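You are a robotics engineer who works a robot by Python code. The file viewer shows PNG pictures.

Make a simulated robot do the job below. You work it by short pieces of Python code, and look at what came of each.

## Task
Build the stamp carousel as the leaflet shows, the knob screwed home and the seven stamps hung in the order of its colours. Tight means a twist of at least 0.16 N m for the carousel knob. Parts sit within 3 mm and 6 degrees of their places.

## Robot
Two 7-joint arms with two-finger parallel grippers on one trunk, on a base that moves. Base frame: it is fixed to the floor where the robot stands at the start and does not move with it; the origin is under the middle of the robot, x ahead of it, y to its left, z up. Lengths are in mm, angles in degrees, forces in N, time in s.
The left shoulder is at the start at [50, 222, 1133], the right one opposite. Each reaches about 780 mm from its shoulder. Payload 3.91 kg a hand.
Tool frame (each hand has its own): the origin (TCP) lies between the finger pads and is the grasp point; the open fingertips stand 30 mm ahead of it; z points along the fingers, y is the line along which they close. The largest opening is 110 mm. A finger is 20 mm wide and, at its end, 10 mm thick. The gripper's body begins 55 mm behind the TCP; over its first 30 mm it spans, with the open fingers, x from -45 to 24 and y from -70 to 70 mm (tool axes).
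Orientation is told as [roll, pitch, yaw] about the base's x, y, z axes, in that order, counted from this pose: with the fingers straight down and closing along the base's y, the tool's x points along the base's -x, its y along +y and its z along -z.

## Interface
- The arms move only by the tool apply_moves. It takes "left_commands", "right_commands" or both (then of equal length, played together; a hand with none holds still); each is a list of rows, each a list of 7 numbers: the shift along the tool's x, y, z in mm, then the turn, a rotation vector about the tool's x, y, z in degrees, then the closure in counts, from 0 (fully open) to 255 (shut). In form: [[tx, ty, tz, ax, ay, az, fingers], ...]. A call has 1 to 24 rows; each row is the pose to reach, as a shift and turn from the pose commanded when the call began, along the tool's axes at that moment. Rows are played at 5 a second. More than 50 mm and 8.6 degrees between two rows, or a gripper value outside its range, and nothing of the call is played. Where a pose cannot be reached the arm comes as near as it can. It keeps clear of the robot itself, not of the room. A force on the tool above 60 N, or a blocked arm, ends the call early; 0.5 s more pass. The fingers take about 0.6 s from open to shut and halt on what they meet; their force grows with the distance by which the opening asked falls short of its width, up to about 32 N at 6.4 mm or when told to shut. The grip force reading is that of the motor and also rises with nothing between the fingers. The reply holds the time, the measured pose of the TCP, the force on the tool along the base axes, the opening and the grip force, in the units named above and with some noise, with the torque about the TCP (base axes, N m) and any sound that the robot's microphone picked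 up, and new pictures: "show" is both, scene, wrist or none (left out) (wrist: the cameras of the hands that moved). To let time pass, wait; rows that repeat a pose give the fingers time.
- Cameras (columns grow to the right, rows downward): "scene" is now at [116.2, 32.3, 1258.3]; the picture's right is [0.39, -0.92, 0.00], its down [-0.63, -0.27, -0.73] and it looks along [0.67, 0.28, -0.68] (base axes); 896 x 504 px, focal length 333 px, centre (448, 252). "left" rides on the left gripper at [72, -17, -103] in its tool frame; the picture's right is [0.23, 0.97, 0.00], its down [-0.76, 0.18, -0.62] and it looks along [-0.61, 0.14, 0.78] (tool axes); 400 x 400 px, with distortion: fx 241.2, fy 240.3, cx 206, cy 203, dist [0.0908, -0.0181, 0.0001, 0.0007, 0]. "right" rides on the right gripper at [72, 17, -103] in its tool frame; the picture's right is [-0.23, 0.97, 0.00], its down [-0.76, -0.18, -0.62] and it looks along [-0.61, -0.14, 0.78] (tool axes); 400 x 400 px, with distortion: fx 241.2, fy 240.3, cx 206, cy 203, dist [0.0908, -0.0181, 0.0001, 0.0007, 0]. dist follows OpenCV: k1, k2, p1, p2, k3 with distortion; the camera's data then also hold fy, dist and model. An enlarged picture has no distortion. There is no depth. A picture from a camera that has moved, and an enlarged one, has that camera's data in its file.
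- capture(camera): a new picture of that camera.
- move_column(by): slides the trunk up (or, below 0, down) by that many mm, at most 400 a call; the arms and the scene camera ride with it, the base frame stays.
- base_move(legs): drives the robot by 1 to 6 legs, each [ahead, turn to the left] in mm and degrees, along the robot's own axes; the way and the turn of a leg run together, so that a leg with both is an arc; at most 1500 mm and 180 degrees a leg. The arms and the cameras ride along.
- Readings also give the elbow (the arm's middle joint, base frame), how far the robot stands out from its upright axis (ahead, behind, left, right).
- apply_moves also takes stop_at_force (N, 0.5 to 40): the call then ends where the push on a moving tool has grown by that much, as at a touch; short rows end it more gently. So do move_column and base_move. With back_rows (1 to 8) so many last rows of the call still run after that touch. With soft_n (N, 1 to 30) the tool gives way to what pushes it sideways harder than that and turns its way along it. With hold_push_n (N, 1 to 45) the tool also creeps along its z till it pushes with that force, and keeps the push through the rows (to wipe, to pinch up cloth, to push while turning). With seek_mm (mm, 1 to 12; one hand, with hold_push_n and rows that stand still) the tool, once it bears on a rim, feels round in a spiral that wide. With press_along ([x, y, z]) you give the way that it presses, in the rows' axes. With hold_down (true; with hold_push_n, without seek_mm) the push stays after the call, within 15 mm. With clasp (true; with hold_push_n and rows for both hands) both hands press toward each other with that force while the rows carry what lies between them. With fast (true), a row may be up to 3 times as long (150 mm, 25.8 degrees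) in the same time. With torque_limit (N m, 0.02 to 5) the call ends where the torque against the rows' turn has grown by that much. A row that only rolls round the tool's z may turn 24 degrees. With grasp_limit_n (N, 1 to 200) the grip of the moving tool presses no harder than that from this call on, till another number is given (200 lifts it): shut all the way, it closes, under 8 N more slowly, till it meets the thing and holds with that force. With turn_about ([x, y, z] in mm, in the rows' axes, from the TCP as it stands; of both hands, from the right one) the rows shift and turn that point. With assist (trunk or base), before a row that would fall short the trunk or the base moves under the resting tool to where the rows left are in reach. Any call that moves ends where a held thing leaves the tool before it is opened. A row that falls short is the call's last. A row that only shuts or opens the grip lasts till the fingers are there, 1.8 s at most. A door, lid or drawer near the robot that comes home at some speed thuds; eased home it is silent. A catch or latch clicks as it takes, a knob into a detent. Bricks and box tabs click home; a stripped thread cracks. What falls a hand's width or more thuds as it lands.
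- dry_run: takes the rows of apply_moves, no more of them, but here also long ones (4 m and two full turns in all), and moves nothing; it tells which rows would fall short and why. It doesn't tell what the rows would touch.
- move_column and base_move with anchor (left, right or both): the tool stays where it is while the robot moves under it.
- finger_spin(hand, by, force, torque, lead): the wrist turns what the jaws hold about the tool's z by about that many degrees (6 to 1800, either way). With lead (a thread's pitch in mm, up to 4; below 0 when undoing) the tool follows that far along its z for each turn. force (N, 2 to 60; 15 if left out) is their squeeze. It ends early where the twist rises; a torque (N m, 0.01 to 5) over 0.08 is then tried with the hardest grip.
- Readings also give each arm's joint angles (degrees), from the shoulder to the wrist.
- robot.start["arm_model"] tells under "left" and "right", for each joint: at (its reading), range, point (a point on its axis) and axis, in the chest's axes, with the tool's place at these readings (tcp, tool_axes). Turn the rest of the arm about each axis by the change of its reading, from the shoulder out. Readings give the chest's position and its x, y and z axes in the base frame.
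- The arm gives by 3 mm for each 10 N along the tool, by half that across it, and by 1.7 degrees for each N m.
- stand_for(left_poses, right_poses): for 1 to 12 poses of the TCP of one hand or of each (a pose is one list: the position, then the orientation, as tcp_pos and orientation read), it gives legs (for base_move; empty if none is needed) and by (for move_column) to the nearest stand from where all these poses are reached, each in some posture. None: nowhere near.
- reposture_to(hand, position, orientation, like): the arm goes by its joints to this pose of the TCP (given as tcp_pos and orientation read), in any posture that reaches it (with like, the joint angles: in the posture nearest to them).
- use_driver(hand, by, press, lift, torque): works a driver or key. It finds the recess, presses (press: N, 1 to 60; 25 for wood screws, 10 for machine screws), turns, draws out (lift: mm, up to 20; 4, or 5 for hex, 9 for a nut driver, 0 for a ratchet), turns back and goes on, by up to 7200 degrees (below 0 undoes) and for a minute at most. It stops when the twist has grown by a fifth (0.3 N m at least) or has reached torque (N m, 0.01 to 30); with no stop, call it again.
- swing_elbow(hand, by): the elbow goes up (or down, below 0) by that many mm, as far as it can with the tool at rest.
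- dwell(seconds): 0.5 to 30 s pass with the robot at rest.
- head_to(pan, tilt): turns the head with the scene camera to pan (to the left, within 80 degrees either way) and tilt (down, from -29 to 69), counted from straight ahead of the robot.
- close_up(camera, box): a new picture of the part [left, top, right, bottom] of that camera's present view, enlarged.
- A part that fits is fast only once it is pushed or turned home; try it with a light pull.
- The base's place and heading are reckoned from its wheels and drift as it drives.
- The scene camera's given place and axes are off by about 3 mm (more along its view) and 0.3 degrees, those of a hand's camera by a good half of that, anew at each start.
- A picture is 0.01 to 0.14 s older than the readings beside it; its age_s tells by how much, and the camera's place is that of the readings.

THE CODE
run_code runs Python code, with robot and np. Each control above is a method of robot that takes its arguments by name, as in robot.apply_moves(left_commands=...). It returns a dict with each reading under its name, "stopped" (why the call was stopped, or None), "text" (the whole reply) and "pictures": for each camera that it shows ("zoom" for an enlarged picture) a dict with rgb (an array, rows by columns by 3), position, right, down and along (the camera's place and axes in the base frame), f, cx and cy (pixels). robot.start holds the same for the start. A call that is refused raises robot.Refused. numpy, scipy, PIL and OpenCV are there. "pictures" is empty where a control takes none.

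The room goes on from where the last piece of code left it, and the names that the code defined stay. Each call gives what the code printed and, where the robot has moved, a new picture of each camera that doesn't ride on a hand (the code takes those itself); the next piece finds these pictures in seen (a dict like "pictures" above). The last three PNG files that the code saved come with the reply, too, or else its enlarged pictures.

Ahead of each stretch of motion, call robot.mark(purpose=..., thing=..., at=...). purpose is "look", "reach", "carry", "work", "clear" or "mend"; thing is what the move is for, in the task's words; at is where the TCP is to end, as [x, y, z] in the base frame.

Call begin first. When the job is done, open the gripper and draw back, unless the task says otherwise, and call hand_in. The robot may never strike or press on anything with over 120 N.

Request:
begin()

```text
The code runs in /workdir/runs/start0.
time: 0.0
left_tcp_pos: [394.8, 397.6, 1112.0]
left_orientation: [0.0, 0.0, 0.0]
left_wrist_force: [0.3, -0.9, -1.4]
left_moment: [-0.01, 0.0, 0.0]
left_gripper_width: 109.8
left_grasp_force: 0.0
left_joint angles: [-19.3, 120.0, 28.8, 96.0, 118.7, -93.0, 19.3]
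left_elbow: [120.9, 473.2, 1276.3]
right_tcp_pos: [399.6, -58.2, 1149.4]
right_orientation: [0.0, 0.0, 0.0]
right_wrist_force: [0.1, 0.5, 0.5]
right_moment: [0.01, 0.01, -0.01]
right_gripper_width: 110.2
right_grasp_force: 0.1
right_joint angles: [105.5, 20.2, -70.0, 91.3, -73.4, 114.2, -102.6]
right_elbow: [323.6, -307.0, 1213.8]
trunk travel left (down, up): [-375.0, 107.0]
robot x, y, heading: [-2.1, 1.9, 0.2]
stands out: [444.0, 293.0, 545.0, 374.0]
chest position: [0.0, 0.9, 1132.8]
chest axes: [[1.0, 0.0, 0.0], [0.0, 1.0, 0.0], [0.0, 0.0, 1.0]]
head pan, tilt: [23.0, 43.1]
at 0 s; pictures: scene
```

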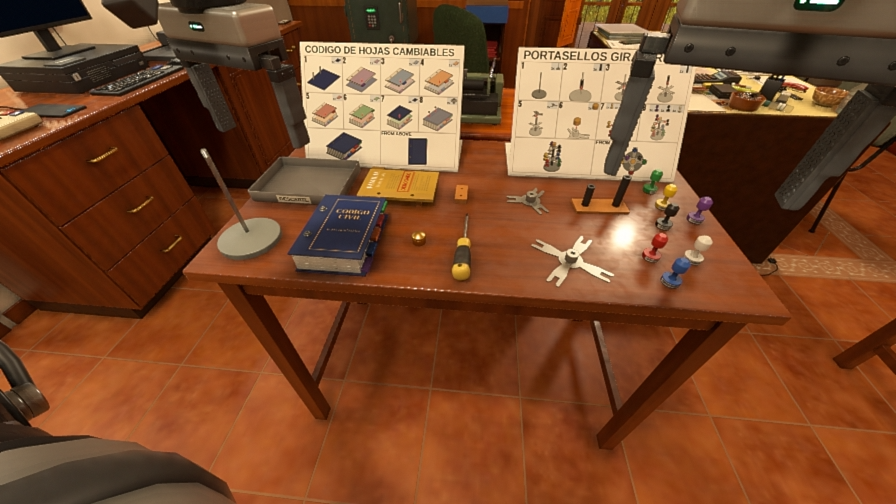

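```python
from PIL import Image
import json
print(robot.start.keys())
print(robot.start['arm_model'])
s=robot.start['pictures']['scene']
print({k:v for k,v in s.items() if k!='rgb'})
def save(p,name):
    Image.fromarray(p['rgb']).save(name)
r=robot.close_up(camera='scene',box=[500,35,700,185])
z=r['pictures']['zoom']; print({k:v for k,v in z.items() if k!='rgb'}, z['rgb'].shape); save(z,'leaf.png')
r=robot.close_up(camera='scene',box=[495,155,735,305]); save(r['pictures']['zoom'],'parts.png')
r=robot.close_up(camera='scene',box=[180,135,490,300]); save(r['pictures']['zoom'],'parts2.png')
```

```text
dict_keys(['stopped', 'text', 'time', 'left_tcp_pos', 'left_orientation', 'left_wrist_force', 'left_moment', 'left_gripper_width', 'left_grasp_force', 'left_joint angles', 'left_elbow', 'right_tcp_pos', 'right_orientation', 'right_wrist_force', 'right_moment', 'right_gripper_width', 'right_grasp_force', 'right_joint angles', 'right_elbow', 'trunk travel left (down, up)', 'robot x, y, heading', 'stands out', 'chest position', 'chest axes', 'head pan, tilt', 'pictures', 'arm_model'])
{'left': {'at': [-19.34, 120.0, 28.76, 95.97, 118.72, -93.04, 19.26], 'range': [[-66.0, 170.0], [-23.0, 147.0], [-147.0, 147.0], [2.0, 144.0], [-164.0, 164.0], [-115.0, 115.0], [-172.0, 172.0]], 'point': [[50.0, 157.8, 0.0], [50.0, 222.2, 0.0], [64.8, 299.6, 42.1], [118.6, 475.2, 142.5], [210.8, 461.5, 157.0], [395.4, 397.0, 167.4], [395.4, 397.0, 112.4]], 'axis': [[0.0, -1.0, 0.0], [0.9436, 0.0, -0.3311], [-0.1655, -0.866, -0.4718], [0.2026, 0.4383, -0.8757], [-0.9427, 0.3294, -0.0533], [-0.3298, -0.944, 0.0], [-0.0002, 0.0001, 1.0]], 'slides': [False, False, False, False, False, False, False], 'tcp': [395.4, 397.0, -22.6], 'tool_axes': [[-1.0, 0.0, -0.0002], [0.0, 1.0, -0.0001], [0.0002, -0.0001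, -1.0]]}, 'right': {'at': [105.48, 20.2, -70.03, 91.35, -73.42, 114.17, -102.63], 'range': [[-66.0, 170.0], [-23.0, 147.0], [-147.0, 147.0], [2.0, 144.0], [-164.0, 164.0], [-115.0, 115.0], [-172.0, 172.0]], 'point': [[50.0, -157.8, 0.0], [50.0, -222.2, 0.0], [130.8, -253.1, 22.4], [323.6, -307.3, 82.9], [360.2, -231.8, 125.8], [399.5, -57.5, 206.1], [399.5, -57.5, 151.1]], 'axis': [[0.0, -1.0, 0.0], [0.2669, 0.0, -0.9637], [0.9045, -0.3452, 0.2505], [-0.3645, -0.3205, 0.8743], [0.2003, 0.89, 0.4097], [-0.9756, 0.2195, 0.0001], [0.0, 0.0003, -1.0]], 'slides': [False, False, False, False, False, False, False], 'tcp': [399.5, -57.5, 16.1], 'tool_axes': [[-1.0, 0.0008, 0.0], [0.0008, 1.0, 0.0003], [0.0, 0.0003, -1.0]]}}
{'position': array([ 116.2,   32.3, 1258.3]), 'right': array([ 0.3901, -0.9208,  0.    ]), 'down': array([-0.6292, -0.2665, -0.7301]), 'along': array([ 0.6723,  0.2848, -0.6833]), 'f': 332.7, 'cx': 448.0, 'cy': 252.0, 'age_s': 0.036}
{'position': array([ 116.2,   32.3, 1258.3]), 'right': array([ 0.3901, -0.9208,  0.    ]), 'down': array([-0.6292, -0.2665, -0.7301]), 'along': array([ 0.6723,  0.2848, -0.6833]), 'f': 1117.9, 'cx': -62.7, 'cy': 729.1, 'age_s': 0.036} (504, 896, 3)
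at 0 s; pictures: leaf.png, parts.png, parts2.png
```

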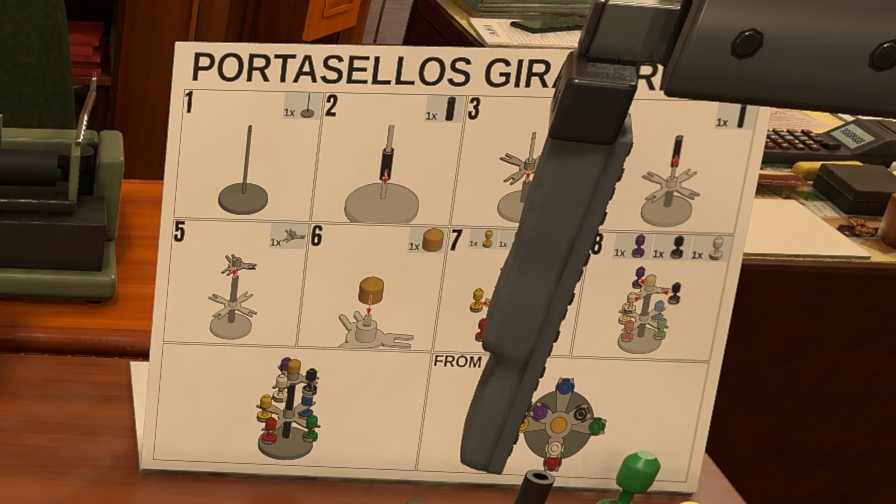

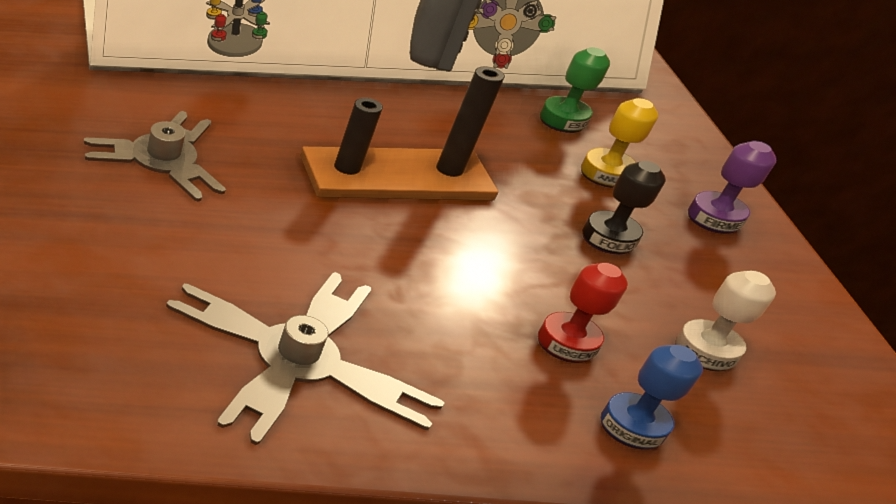

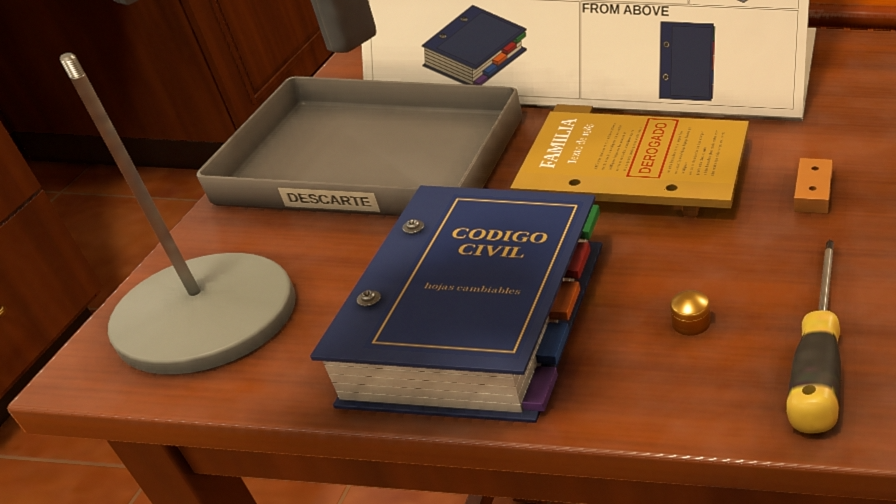

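```python
def cap(c):
    return robot.capture(camera=c)['pictures'][c]
def zoom(c,box,name=None):
    p=robot.close_up(camera=c,box=[int(b) for b in box])['pictures']['zoom']
    if name: save(p,name)
    return p
pl=cap('left'); pr=cap('right')
print({k:v for k,v in pr.items() if k!='rgb'})
Image.fromarray(np.hstack([pl['rgb'],pr['rgb']])).resize((1600,800),Image.LANCZOS).save('hands.png')
z=zoom('scene',[510,55,610,115],'l1.png')
z=zoom('scene',[505,95,605,178],'l2.png')
```

```text
{'position': array([ 326.2,  -40.1, 1252.3]), 'right': array([ 0.2271,  0.9739, -0.0012]), 'down': array([ 0.762 , -0.1769,  0.6229]), 'along': array([ 0.6065, -0.1424, -0.7822]), 'f': 241.2, 'cx': 206.0, 'cy': 203.0, 'fy': 240.3, 'dist': array([ 0.0908, -0.0181,  0.0001,  0.0007,  0.    ]), 'model': 'radial', 'age_s': 0.037}
at 0 s; pictures: hands.png, l1.png, l2.png
```

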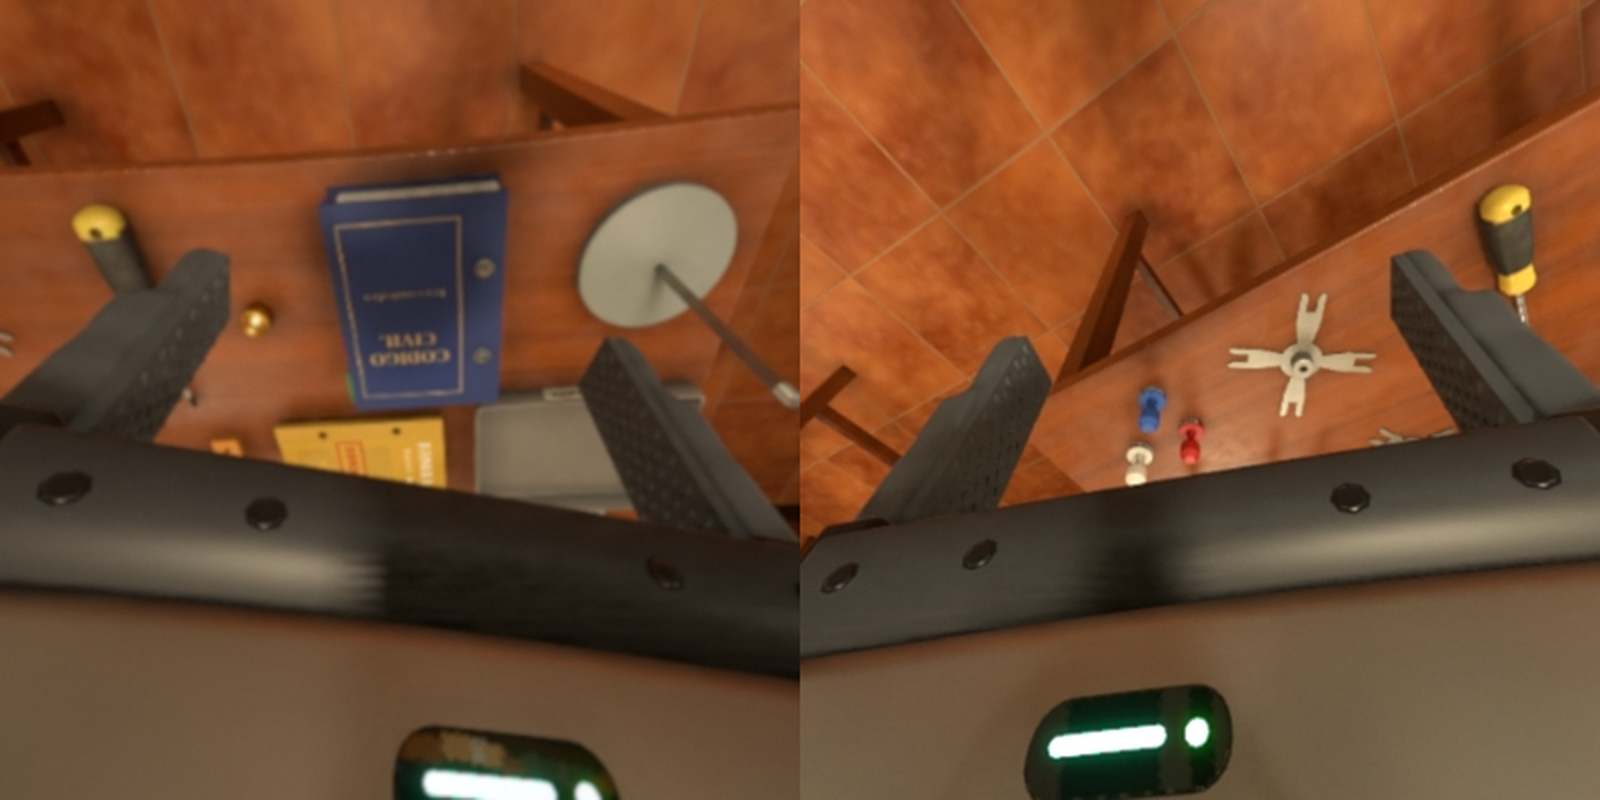

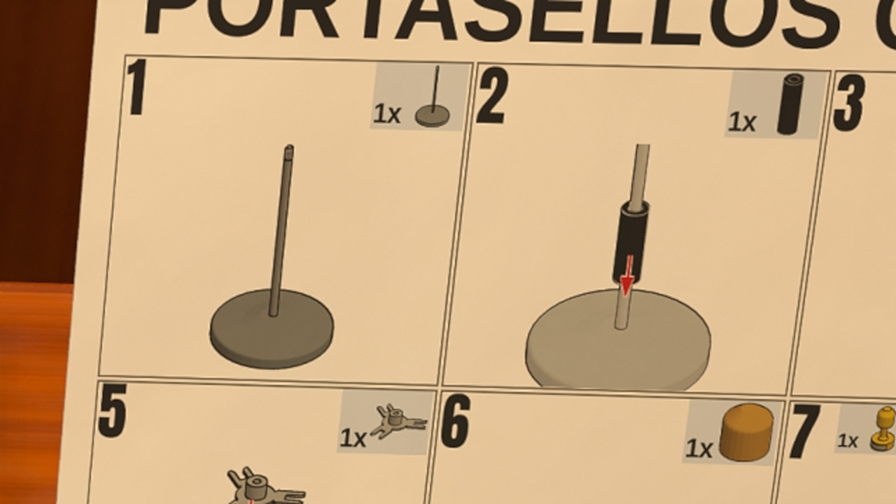

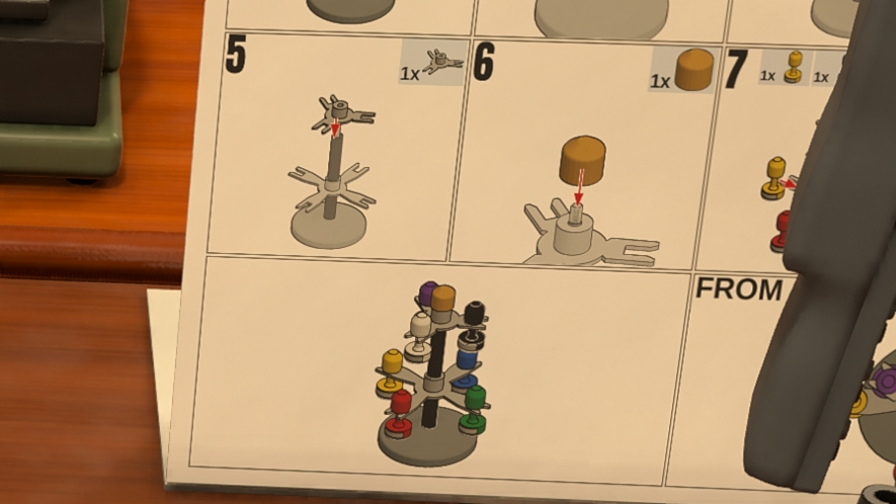

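```python
import cv2
from scipy.spatial.transform import Rotation as Rot
np.set_printoptions(precision=2,suppress=True,linewidth=150)
def ray(p,u,v):
    if p.get('dist') is not None and 'model' in p:
        K=np.array([[p['f'],0,p['cx']],[0,p['fy'],p['cy']],[0,0,1]])
        x,y=cv2.undistortPoints(np.array([[[u,v]]],float),K,np.array(p['dist'],float))[0,0]
    else:
        x=(u-p['cx'])/p['f']; y=(v-p['cy'])/p.get('fy',p['f'])
    d=x*np.array(p['right'])+y*np.array(p['down'])+np.array(p['along'])
    return np.array(p['position'],float),d/np.linalg.norm(d)
def onz(p,u,v,z):
    o,d=ray(p,u,v); return o+d*(z-o[2])/d[2]
def proj(p,X):
    X=np.atleast_2d(X)-np.array(p['position'])
    c=np.stack([X@p['right'],X@p['down'],X@p['along']],1)
    x=c[:,0]/c[:,2]; y=c[:,1]/c[:,2]
    if p.get('dist') is not None and 'model' in p:
        k1,k2,p1,p2,k3=p['dist']; r2=x*x+y*y; g=1+k1*r2+k2*r2*r2+k3*r2**3
        x,y=x*g+2*p1*x*y+p2*(r2+2*x*x), y*g+p1*(r2+2*y*y)+2*p2*x*y
    return np.stack([p['f']*x+p['cx'],p.get('fy',p['f'])*y+p['cy']],1)
def tri(*obs):
    A=np.zeros((3,3));b=np.zeros(3);R=[]
    for p,u,v in obs:
        o,d=ray(p,u,v); M=np.eye(3)-np.outer(d,d); A+=M;b+=M@o;R.append((o,M))
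    X=np.linalg.solve(A,b)
    return X,[round(float(np.linalg.norm(M@(X-o))),2) for o,M in R]
zl=zoom('left',[270,80,400,210],'a.png'); print({k:v for k,v in zl.items() if k!='rgb'},zl['rgb'].shape)
zs=zoom('scene',[165,140,325,270],'b.png')
zr=zoom('right',[200,135,300,235],'c.png')
```

```text
{'position': array([ 321.3,  380.4, 1213.3]), 'right': array([-0.23,  0.97,  0.  ]), 'down': array([0.76, 0.18, 0.62]), 'along': array([ 0.61,  0.14, -0.78]), 'f': 758.5, 'cx': -188.9, 'cy': 378.0, 'age_s': 0.032} (400, 400, 3)
at 0 s; pictures: a.png, b.png, c.png
```

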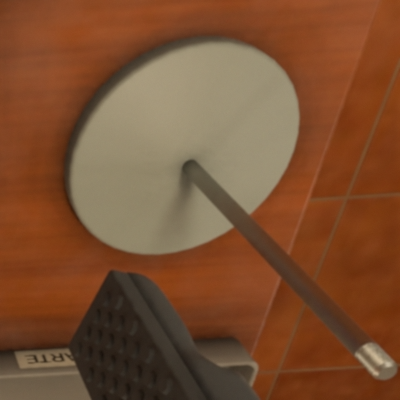

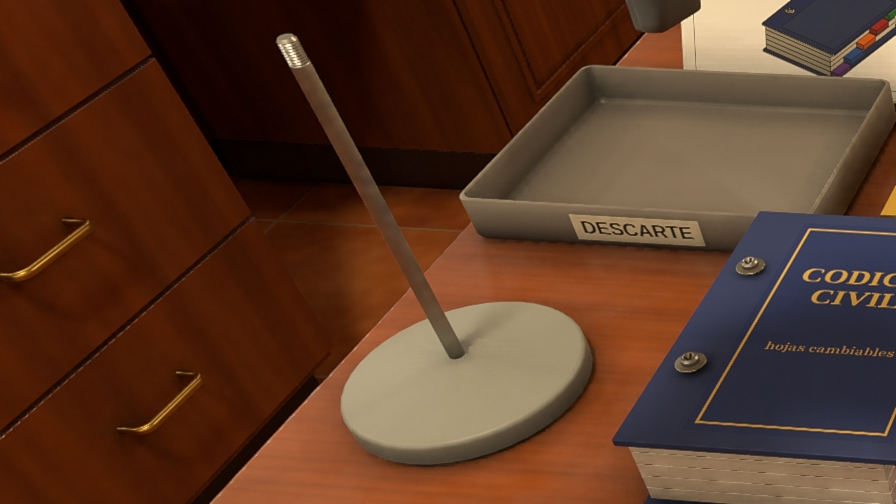

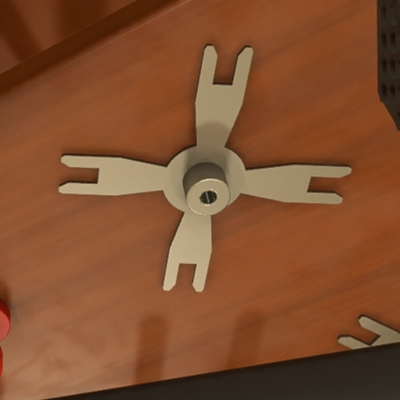

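```python
print('post foot',tri((zl,191,167),(zs,456,353)))
print('post top',tri((zl,385,369),(zs,286,38)))
z4=zoom('scene',[522,228,622,292],'a.png')
z3=zoom('scene',[495,175,640,225],'b.png')
zst=zoom('scene',[620,160,730,295],'c.png')
```

```text
post foot (array([436.83, 614.05, 826.98]), [2.15, 2.15])
post top (array([ 435.6 ,  611.96, 1004.01]), [1.6, 1.6])
at 0 s; pictures: a.png, b.png, c.png
```

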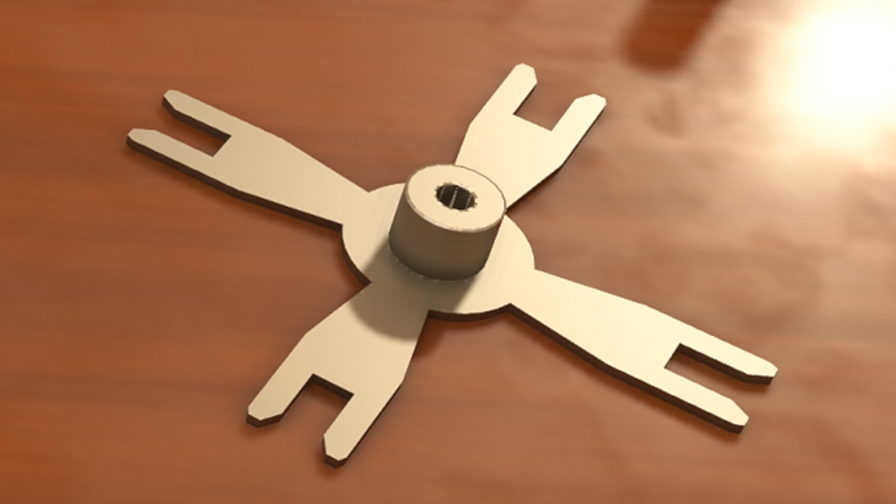

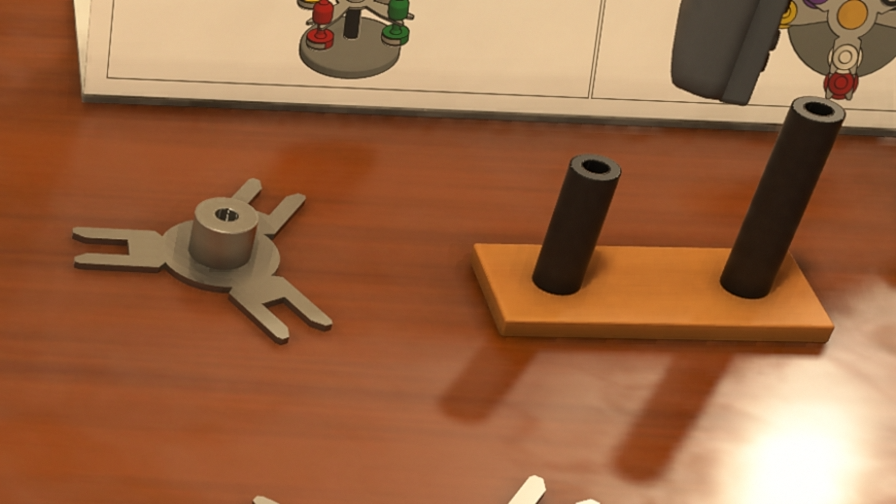

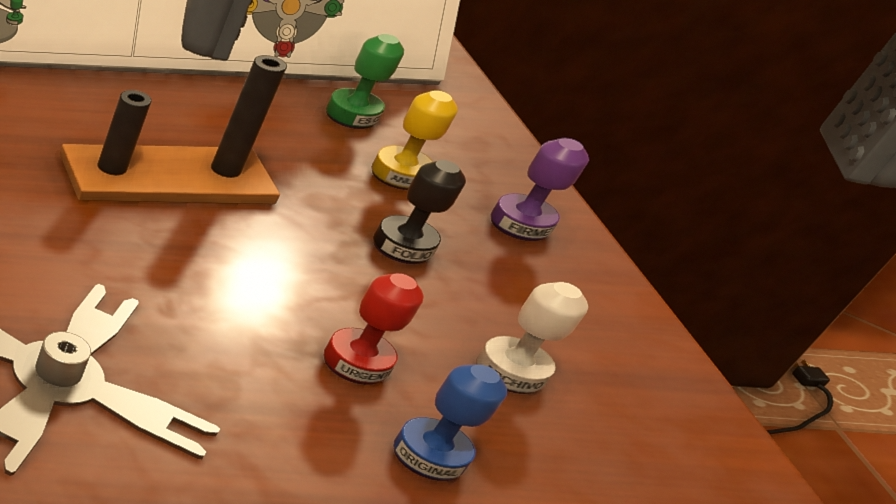

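```python
print('hub4 top',tri((z4,455,197),(zr,208,197)))
prs=[((172,93),(348,170)),((135,131),(340,199)),((526,67),(198,290)),((599,97),(167,288)),((774,371),(63,158)),((742,420),(61,188)),((256,414),(248,48)),((334,455),(209,46))]
# matching order check
for a in [(172,93),(135,131),(526,67),(599,97),(774,371),(742,420),(256,414),(334,455)]:
    best=min([(tri((z4,*a),(zr,*b))[1][0]+0.02*abs(tri((z4,*a),(zr,*b))[0][2]-815),b) for _,b in prs])
    print(a,best[1],tri((z4,*a),(zr,*best[1])))
zk=zoom('scene',[395,220,445,255],'a.png')
zkl=zoom('left',[100,132,156,188],'b.png')
zrs=zoom('right',[150,180,220,250],'c.png')
```

```text
hub4 top (array([632.61,  -9.37, 823.39]), [2.88, 2.88])
(172, 93) (340, 199) (array([661.01,  62.72, 809.06]), [3.0, 3.0])
(135, 131) (348, 170) (array([643.62,  68.12, 807.93]), [3.33, 3.33])
(526, 67) (198, 290) (array([709.33, -21.43, 808.11]), [3.25, 3.25])
(599, 97) (167, 288) (array([700.82, -39.61, 811.05]), [2.83, 2.83])
(774, 371) (61, 188) (array([617.23, -86.69, 810.31]), [2.33, 2.33])
(742, 420) (63, 158) (array([599.78, -81.53, 808.71]), [2.68, 2.68])
(256, 414) (248, 48) (array([559.43,  21.3 , 806.8 ]), [2.93, 2.93])
(334, 455) (209, 46) (array([553.96,   2.55, 806.7 ]), [2.97, 2.97])
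at 0 s; pictures: a.png, b.png, c.png
```

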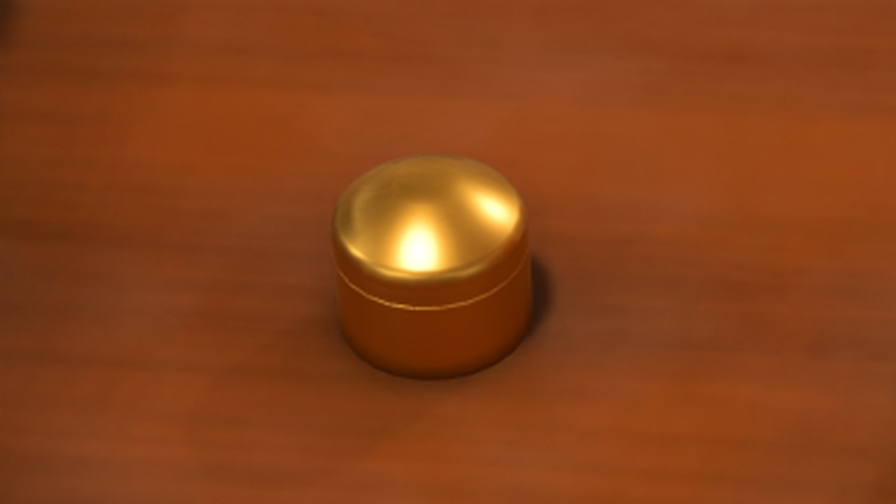

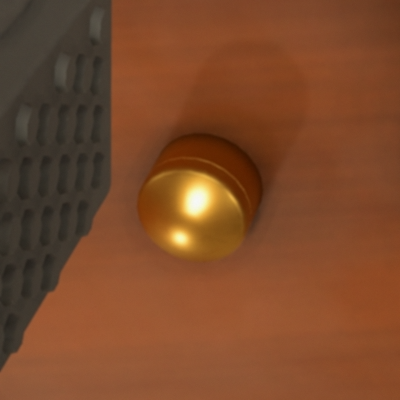

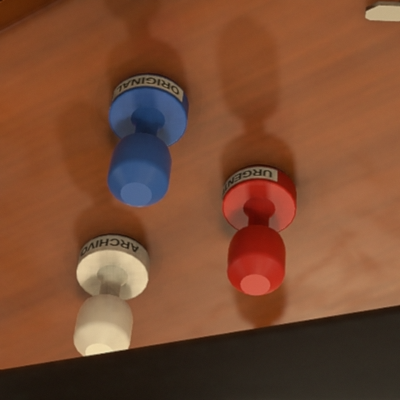

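```python
print('knob top',tri((zk,431,212),(zkl,192,216)))
print('blue top',tri((zst,486,373),(zrs,136,193)))
print('red top',tri((zst,403,282),(zrs,255,285)))
S0=robot.start['pictures']['scene']
T=808
for n,uv in dict(cornerL=(185,271),cornerR=(786,316),backR=(682,155)).items(): print(n,onz(S0,*uv,T))
for n,uv in dict(green=(389,40),yellow=(441,97),black=(447,166),purple=(571,145),red=(403,282),white=(567,290),blue=(486,373)).items(): print(n,onz(zst,*uv,T+58))
for n,uv in dict(green=(355,112),yellow=(402,172),black=(407,246),purple=(525,223),red=(360,363),white=(516,372),blue=(435,456)).items(): print(n,'base',onz(zst,*uv,T+3))
print('hub3',onz(z3,226,214,T+19))
print('sleeveS foot',onz(z3,557,279,T+10),'sleeveL foot',onz(z3,745,283,T+10))
for h in range(50,100,5): print(h,onz(z3,596,167,T+h),onz(z3,818,109,T+h))
print('board',[onz(z3,*uv,T+10) for uv in [(474,244),(505,321),(833,327),(787,250)]])
print('leaflet',[onz(S0,*uv,T) for uv in [(507,177),(677,182)]])
print('book',[onz(S0,*uv,T) for uv in [(296,270),(367,276),(390,215)]], 'tray',[onz(S0,*uv,T) for uv in [(253,202),(340,207)]])
print('screwdriver',[onz(S0,*uv,T+12) for uv in [(461,278),(466,214)]])
```

```text
knob top (array([568.11, 289.62, 820.77]), [2.14, 2.14])
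blue top (array([ 638.55, -180.97,  866.81]), [2.09, 2.09])
red top (array([ 698.18, -150.98,  863.59]), [2.34, 2.34])
cornerL [319.92 651.84 808.  ]
cornerR [ 634.19 -351.41  808.  ]
backR [1197.94 -240.63  808.  ]
green [ 950.38 -149.95  866.  ]
yellow [ 889.34 -175.61  866.  ]
black [ 812.78 -174.09  866.  ]
purple [ 862.28 -239.1   866.  ]
red [ 695.4  -147.66  866.  ]
white [ 719.78 -220.56  866.  ]
blue [ 639.97 -179.3   866.  ]
green base [ 955.24 -151.46  811.  ]
yellow base [ 892.44 -176.98  811.  ]
black base [ 812.85 -176.43  811.  ]
purple base [ 863.8  -241.31  811.  ]
red base [ 696.24 -149.5   811.  ]
white base [ 720.25 -223.24  811.  ]
blue base [ 639.87 -181.33  811.  ]
hub3 [799.37 109.99 827.  ]
sleeveS foot [818.46 -10.73 818.  ] sleeveL foot [842.88 -74.92 818.  ]
50 [832.72 -11.9  858.  ] [907.42 -84.62 858.  ]
55 [823.77 -11.35 863.  ] [897.53 -83.16 863.  ]
60 [814.82 -10.8  868.  ] [887.65 -81.7  868.  ]
65 [805.87 -10.24 873.  ] [877.77 -80.24 873.  ]
70 [796.92  -9.69 878.  ] [867.89 -78.78 878.  ]
75 [787.97  -9.14 883.  ] [858.   -77.32 883.  ]
80 [779.02  -8.59 888.  ] [848.12 -75.86 888.  ]
85 [770.07  -8.04 893.  ] [838.24 -74.4  893.  ]
90 [761.12  -7.48 898.  ] [828.35 -72.94 898.  ]
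95 [752.17  -6.93 903.  ] [818.47 -71.48 903.  ]
board [array([829.95,  20.75, 818.  ]), array([783.97,   3.58, 818.  ]), array([ 826.21, -105.44,  818.  ]), array([871.85, -88.38, 818.  ])]
leaflet [array([883.02, 189.94, 808.  ]), array([1028.55, -216.72,  808.  ])]
book [array([402.8 , 462.83, 808.  ]), array([441.66, 331.96, 808.  ]), array([620.47, 387.51, 808.  ])] tray [array([538.74, 711.03, 808.  ]), array([602.11, 509.72, 808.  ])]
screwdriver [array([494.12, 167.28, 820.  ]), array([675.31, 226.22, 820.  ])]
at 0 s; pictures: none, as the robot has not moved
```

```python
from PIL import ImageDraw
from scipy.optimize import least_squares
R0=np.diag([-1.,1,-1])
def o2R(o): return Rot.from_euler('xyz',o,degrees=True).as_matrix()@R0
def R2o(R): return Rot.from_matrix(R@R0).as_euler('xyz',degrees=True)
def circ(c,r,n=72):
    a=np.linspace(0,2*np.pi,n+1); return np.array(c,float)+np.stack([r*np.cos(a),r*np.sin(a),0*a],1)
def overlay(p,curves,name,scale=1,pts=()):
    im=Image.fromarray(p['rgb']); 
    if scale!=1: im=im.resize((im.width*scale,im.height*scale),Image.BICUBIC)
    d=ImageDraw.Draw(im)
    for c in curves:
        uv=(proj(p,c)+0.5)*scale-0.5; d.line([tuple(q) for q in uv],fill=(0,255,255),width=1)
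    for X in pts:
        u,v=(proj(p,X)[0]+0.5)*scale-0.5; d.line([(u-4,v),(u+4,v)],fill=(0,255,0)); d.line([(u,v-4),(u,v+4)],fill=(0,255,0))
    im.save(name); return im
def fitcirc(P):
    P=np.array(P); f=lambda q: np.hypot(P[:,0]-q[0],P[:,1]-q[1])-q[2]
    r=least_squares(f,[*P[:,:2].mean(0),10]); return r.x,np.abs(r.fun).max()
print(fitcirc([onz(zs,u,v,824) for u,v in [(341,403),(520,302),(585,345),(400,446),(470,305),(360,365)]]))
print(fitcirc([onz(zl,u,v,824) for u,v in [(70,185),(140,253),(299,115),(215,39),(240,222)]]))
overlay(zs,[circ((437,613,824),60),circ((437,613,810),60),circ((436,612,1004),4),circ((436,612,824),4)],'a.png')
# poses wanted later
def tiltR(az,tilt,flip=False):
    return o2R([0,-tilt,az])
print(robot.stand_for(left_poses=[[436,613,968,0,0,20]])['text'])
r=robot.stand_for(right_poses=[[940,-151,865,0,-35,10],[843,-75,880,0,0,17],[818,-11,860,0,0,17],[575,105,1080,0,0,40],[640,-181,865,0,-35,10],[630,-9,840,0,0,17]],left_poses=[[568,290,840,0,0,0],[799,110,840,0,0,0],[575,105,1040,0,0,0]])
print(r['text'])
```

```text
(array([432.98, 601.11,  58.12]), np.float64(0.943321486057549))
(array([431.66, 609.06,  58.55]), np.float64(0.523156162512592))
legs: [[0.0, 45.0], [106.1, 0.0], [0.0, -45.0]]
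by: 0.0
legs: [[0.0, 14.0], [309.2, 0.0], [0.0, -14.0]]
by: 0.0
at 0 s; pictures: scene, a.png
```

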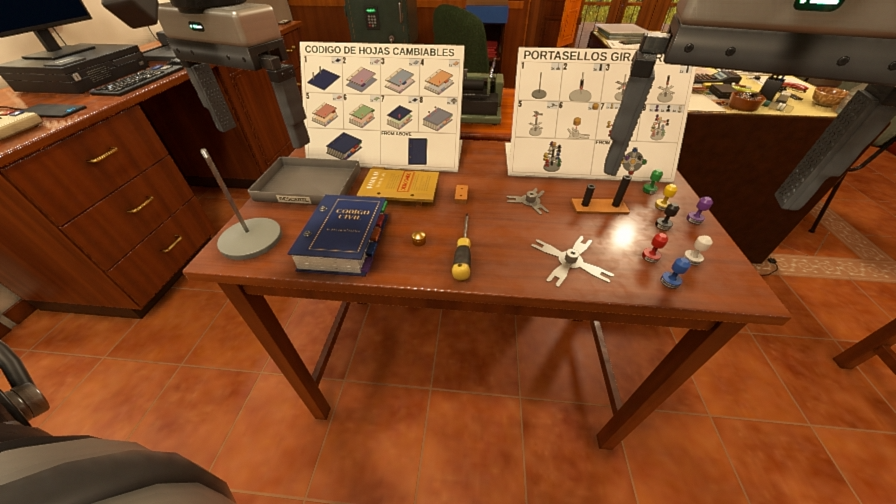

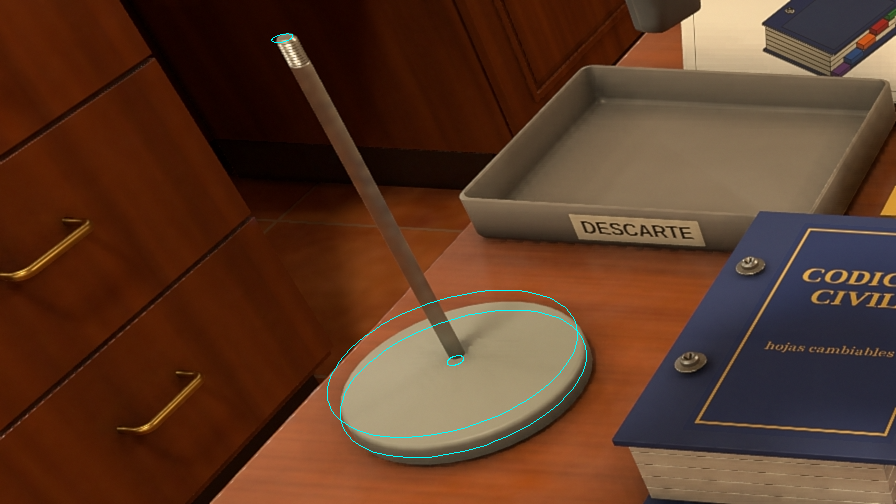

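```python
AM=robot.start['arm_model']
last=dict(robot.start)
def upd(r):
    for k,v in r.items():
        if k not in('pictures',): last[k]=v
    return r
def meas(h): return np.array(last[h+'_tcp_pos'],float),o2R(last[h+'_orientation'])
def fk_chest(h,q,full=False):
    m=AM[h]; R=np.eye(3); t=np.zeros(3); pts=[]
    for i in range(7):
        p=np.array(m['point'][i]); a=np.array(m['axis'][i]); a=a/np.linalg.norm(a)
        pts.append(R@p+t)
        Ri=Rot.from_rotvec(a*np.radians(q[i]-m['at'][i])).as_matrix()
        t=R@(p-Ri@p)+t; R=R@Ri
    P=R@np.array(m['tcp'])+t; RR=R@np.array(m['tool_axes']).T
    return (P,RR,np.array(pts)) if full else (P,RR)
def chest(): return np.array(last['chest position'],float),np.array(last['chest axes'],float).T
def ik(h,P,R,q0,ch=None,margin=4):
    c,A=ch if ch is not None else chest()
    Pc=A.T@(np.array(P)-c); Rc=A.T@R
    rg=np.array(AM[h]['range']); lo=rg[:,0]+margin; hi=rg[:,1]-margin
    q0=np.clip(q0,lo+.01,hi-.01)
    def f(q):
        p,r=fk_chest(h,q)
        return np.concatenate([p-Pc,Rot.from_matrix(r@Rc.T).as_rotvec()*200,(q-q0)*0.003])
    s=least_squares(f,q0,bounds=(lo,hi),max_nfev=60)
    return s.x,np.linalg.norm(s.fun[:6])
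def rows_from(P0,R0_,poses,grips):
    out=[]
    for (P,R),g in zip(poses,grips):
        t=R0_.T@(P-P0); a=Rot.from_matrix(R0_.T@R).as_rotvec(degrees=True)
        out.append([float(x) for x in (*t,*a)]+[int(round(g))])
    return out
def dry(h,poses,g=0):
    P0,Rr=meas(h)
    r=robot.dry_run(**{h+'_commands':rows_from(P0,Rr,[(np.array(p,float),R) for p,R in poses],[g]*len(poses))})
    return r['text']
m=AM['left']; p=np.array(m['point']); print(np.linalg.norm(np.diff(p,axis=0),axis=1))
for yaw in (0,30):
    print(dry('left',[([436,613,1050],o2R([0,0,yaw])),([436,613,975],o2R([0,0,yaw]))]))
    print(ik('left',[436,613,975],o2R([0,0,yaw]),np.array(last['left_joint angles'])))
```

```text
[ 64.4   89.34 209.31  94.33 195.82  55.  ]
every row is in reach
(array([-52.14, 121.34,  19.37,  48.96, 129.14, -77.23, -26.19]), np.float64(0.0018671530408063634))
every row is in reach
(array([-51.35, 122.68,  15.58,  48.96, 132.47, -76.14,   2.83]), np.float64(0.0022769070956640517))
at 0 s; pictures: scene
```

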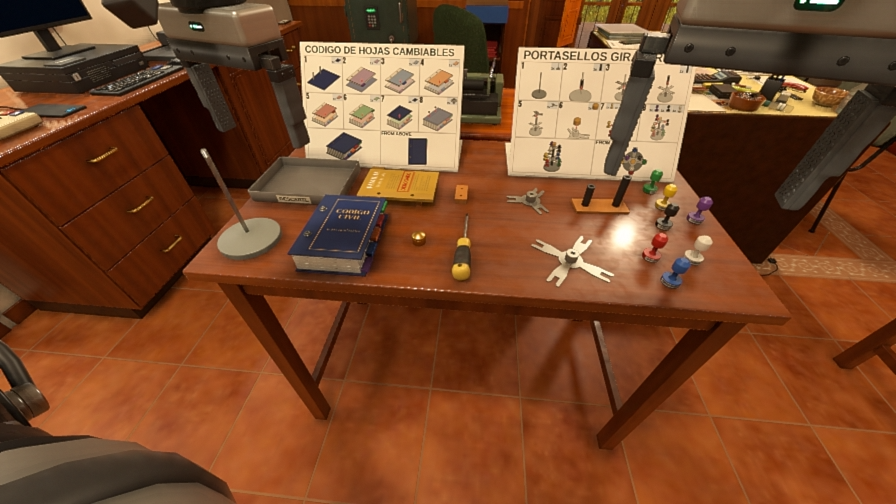

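```python
from scipy.spatial.transform import Slerp
cmd={h:meas(h) for h in('left','right')}
cmd['left']=(cmd['left'][0],o2R([0,0,0])); cmd['right']=(cmd['right'][0],o2R([0,0,0]))
grip={'left':0,'right':0}
def G(w): return float(np.clip(255*(1-w/110),0,255))
def path(h,wps,step=42,astep=7.5,n=None,blend=30,ease=True):
    """wps: list of (P,R,g). rounded corners, eased ends; returns poses, grips"""
    P=[cmd[h][0]]+[np.array(w[0],float) for w in wps]; Rs=[cmd[h][1]]+[w[1] for w in wps]; gs=[grip[h]]+[w[2] for w in wps]
    L=[max(np.linalg.norm(P[i+1]-P[i]),np.degrees(Rot.from_matrix(Rs[i].T@Rs[i+1]).magnitude())*step/astep,1e-3) for i in range(len(wps))]
    S=np.concatenate([[0],np.cumsum(L)]); sl=Slerp(S,Rot.from_matrix(np.array(Rs))); P=np.array(P)
    def at(s):
        w=min(blend,s,S[-1]-s); ss=np.clip(s+np.linspace(-w,w,9),0,S[-1])
        p=np.stack([np.interp(ss,S,P[:,k]) for k in range(3)],1).mean(0)
        return p,sl(ss).mean().as_matrix()
    if n is None:
        n=max(1,int(np.ceil(S[-1]/step+(1.2 if ease else 0))))
    w=np.ones(n)
    if ease and n>=3:
        w[0]=0.55; w[-1]=0.35
        if n>=6: w[-2]=0.8
    ss=np.clip(np.cumsum(w)/w.sum()*S[-1],0,S[-1])
    return [at(s) for s in ss],[np.interp(s,S,gs) for s in ss]
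def status(r,hs):
    print('t',r['time'],'stopped:',r['stopped'])
    for h in hs:
        print(' ',h,r[h+'_tcp_pos'],r[h+'_orientation'],'F',r[h+'_wrist_force'],'M',r[h+'_moment'],'w',r[h+'_gripper_width'],'gf',r[h+'_grasp_force'],'q',r[h+'_joint angles'])
    known=('time','left_','right_','trunk travel','robot x','stands out','chest ','head pan')
    for l in r['text'].split('\n'):
        if not l.startswith(known): print('  >',l)
def play(plan,quiet=False,**kw):
    n=max(len(v[0]) for v in plan.values()); r=None
    for i0 in range(0,n,24):
        args={}; ends={}
        for h,(ps,gs) in plan.items():
            ps=(ps+[ps[-1]]*n)[:n][i0:i0+24]; gs=(gs+[gs[-1]]*n)[:n][i0:i0+24]
            args[h+'_commands']=rows_from(*cmd[h],ps,gs); ends[h]=(ps[-1],gs[-1])
        r=upd(robot.apply_moves(**args,**kw))
        for h in plan:
            cmd[h]=ends[h][0]; grip[h]=ends[h][1]
            if r['stopped'] or 'hold_push_n' in kw or 'soft_n' in kw: cmd[h]=meas(h)
        if r['stopped']: break
    if not quiet or r['stopped']: status(r,plan.keys())
    return r
def go(h,wps,step=42,astep=7.5,n=None,blend=30,ease=True,hold=0,**kw):
    ps,gs=path(h,wps,step,astep,n,blend,ease)
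    return play({h:(ps+[ps[-1]]*hold,gs+[gs[-1]]*hold)},**kw)
def go2(lw,rw,step=42,astep=7.5,blend=30,**kw):
    n=max(len(path('left',lw,step,astep)[0]),len(path('right',rw,step,astep)[0]))
    return play({'left':path('left',lw,step,astep,n,blend),'right':path('right',rw,step,astep,n,blend)},**kw)
print('legs',[onz(S0,*uv,0) for uv in [(607,447),(322,416)]])
robot.mark(purpose='reach',thing='carousel stand (base with post)',at=[436,613,975])
Rl=o2R([0,0,15])
r=go2([([436,612,1052],Rl,G(60))],[([400,-250,1100],o2R([0,0,0]),G(70))])
pl1=cap('left')
zl1=zoom('left',[130,90,290,250],'a.png')
zs1=zoom('scene',[150,110,310,270],'b.png')
zf=zoom('scene',[590,55,695,180],'c.png')
```

```text
legs [array([ 671.  , -320.38,    0.  ]), array([374.82, 638.  ,   0.  ])]
t 2.1 stopped: None
  left [436.6, 611.3, 1050.5] [-0.1, 0.1, 15.1] F [-1.0, -0.2, -0.2] M [-0.04, 0.01, -0.02] w 59.9 gf 0.1 q [-48.1, 122.4, 28.6, 42.9, 121.6, -90.2, -11.3]
  right [400.8, -249.4, 1101.3] [0.1, 0.2, 0.1] F [-0.4, 0.4, 0.1] M [-0.01, 0.01, -0.02] w 70.4 gf 0.1 q [115.1, 55.8, -90.9, 105.4, -70.4, 105.2, -127.9]
  > left joints allow a turn about the tool's z of: [160.0, -190.0]
  > right joints allow a turn about the tool's z of: [310.0, -40.0]
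at 2 s; pictures: scene, a.png, b.png, c.png
```

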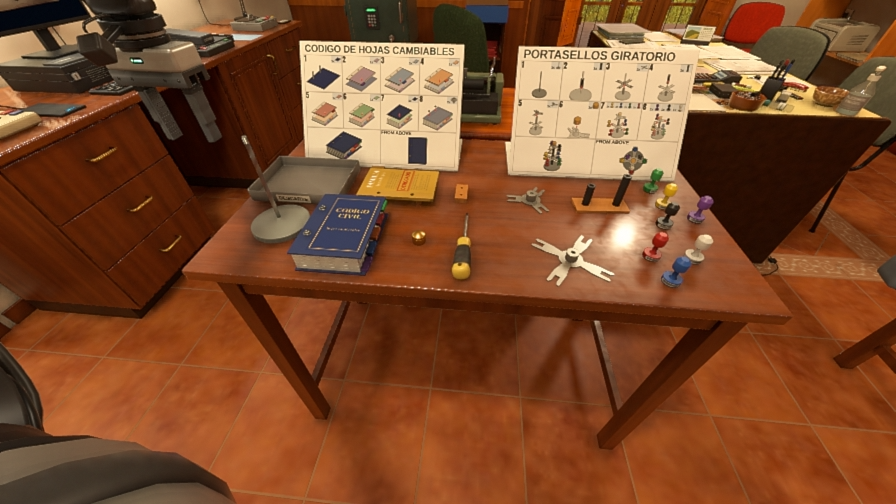

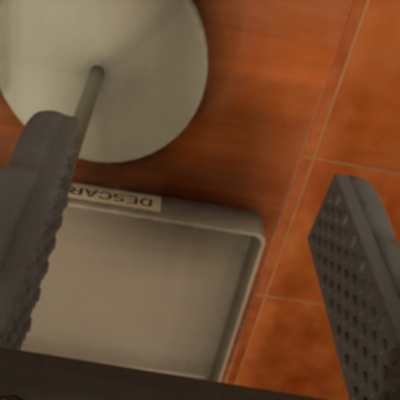

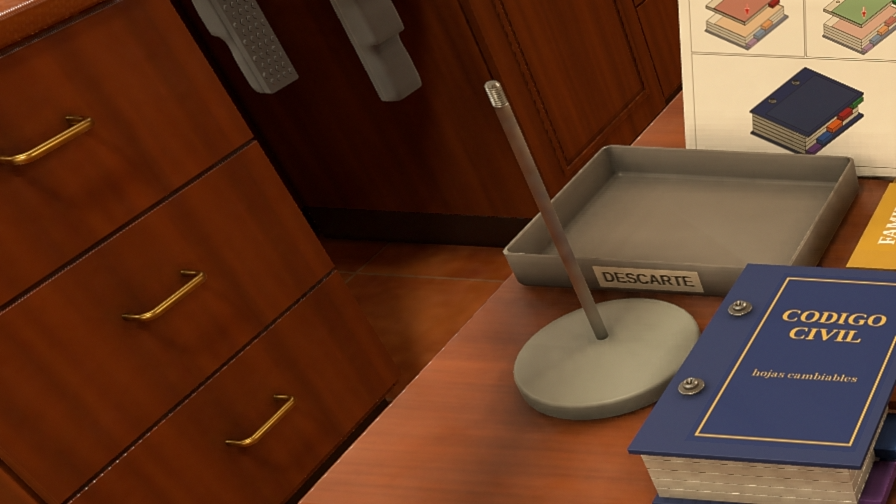

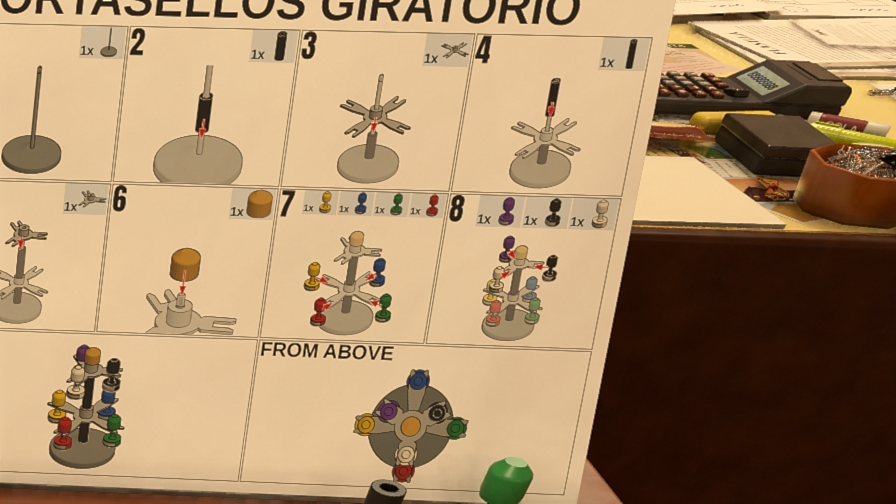

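```python
print(r['text'])
print('foot',tri((zl1,97,72),(zs1,601,335)))
S1=cap('scene')
print(S1['position'],S0['position'])
d=np.abs(S1['rgb'].astype(int)-S0['rgb'].astype(int)).sum(2)
Image.fromarray(np.clip(d*2,0,255).astype(np.uint8)).resize((1792,1008)).save('a.png')
pl1=cap('left'); Image.fromarray(pl1['rgb']).resize((800,800),Image.LANCZOS).save('b.png')
zb=zoom('scene',[235,170,395,280],'c.png')
print('top',onz(zs1,492,85,1004))
```

```text
time: 2.1
left_tcp_pos: [436.6, 611.3, 1050.5]
left_orientation: [-0.1, 0.1, 15.1]
left_wrist_force: [-1.0, -0.2, -0.2]
left_moment: [-0.04, 0.01, -0.02]
left_gripper_width: 59.9
left_grasp_force: 0.1
left_joint angles: [-48.1, 122.4, 28.6, 42.9, 121.6, -90.2, -11.3]
left_elbow: [183.5, 468.4, 1230.9]
right_tcp_pos: [400.8, -249.4, 1101.3]
right_orientation: [0.1, 0.2, 0.1]
right_wrist_force: [-0.4, 0.4, 0.1]
right_moment: [-0.01, 0.01, -0.02]
right_gripper_width: 70.4
right_grasp_force: 0.1
right_joint angles: [115.1, 55.8, -90.9, 105.4, -70.4, 105.2, -127.9]
right_elbow: [218.5, -456.7, 1207.6]
left joints allow a turn about the tool's z of: [160.0, -190.0]
right joints allow a turn about the tool's z of: [310.0, -40.0]
trunk travel left (down, up): [-375.0, 107.0]
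robot x, y, heading: [-2.1, 1.9, 0.2]
stands out: [484.0, 293.0, 672.0, 520.0]
chest position: [0.0, -0.2, 1131.5]
chest axes: [[1.0, 0.0, 0.0001], [0.0, 1.0, -0.0001], [-0.0001, 0.0001, 1.0]]
head pan, tilt: [23.0, 43.1]
foot (array([497.15, 585.54, 828.14]), [1.38, 1.38])
[ 116.1   32.4 1256.1] [ 116.2   32.3 1258.3]
top [ 496.66  583.22 1004.  ]
at 2 s; pictures: a.png, b.png, c.png
```

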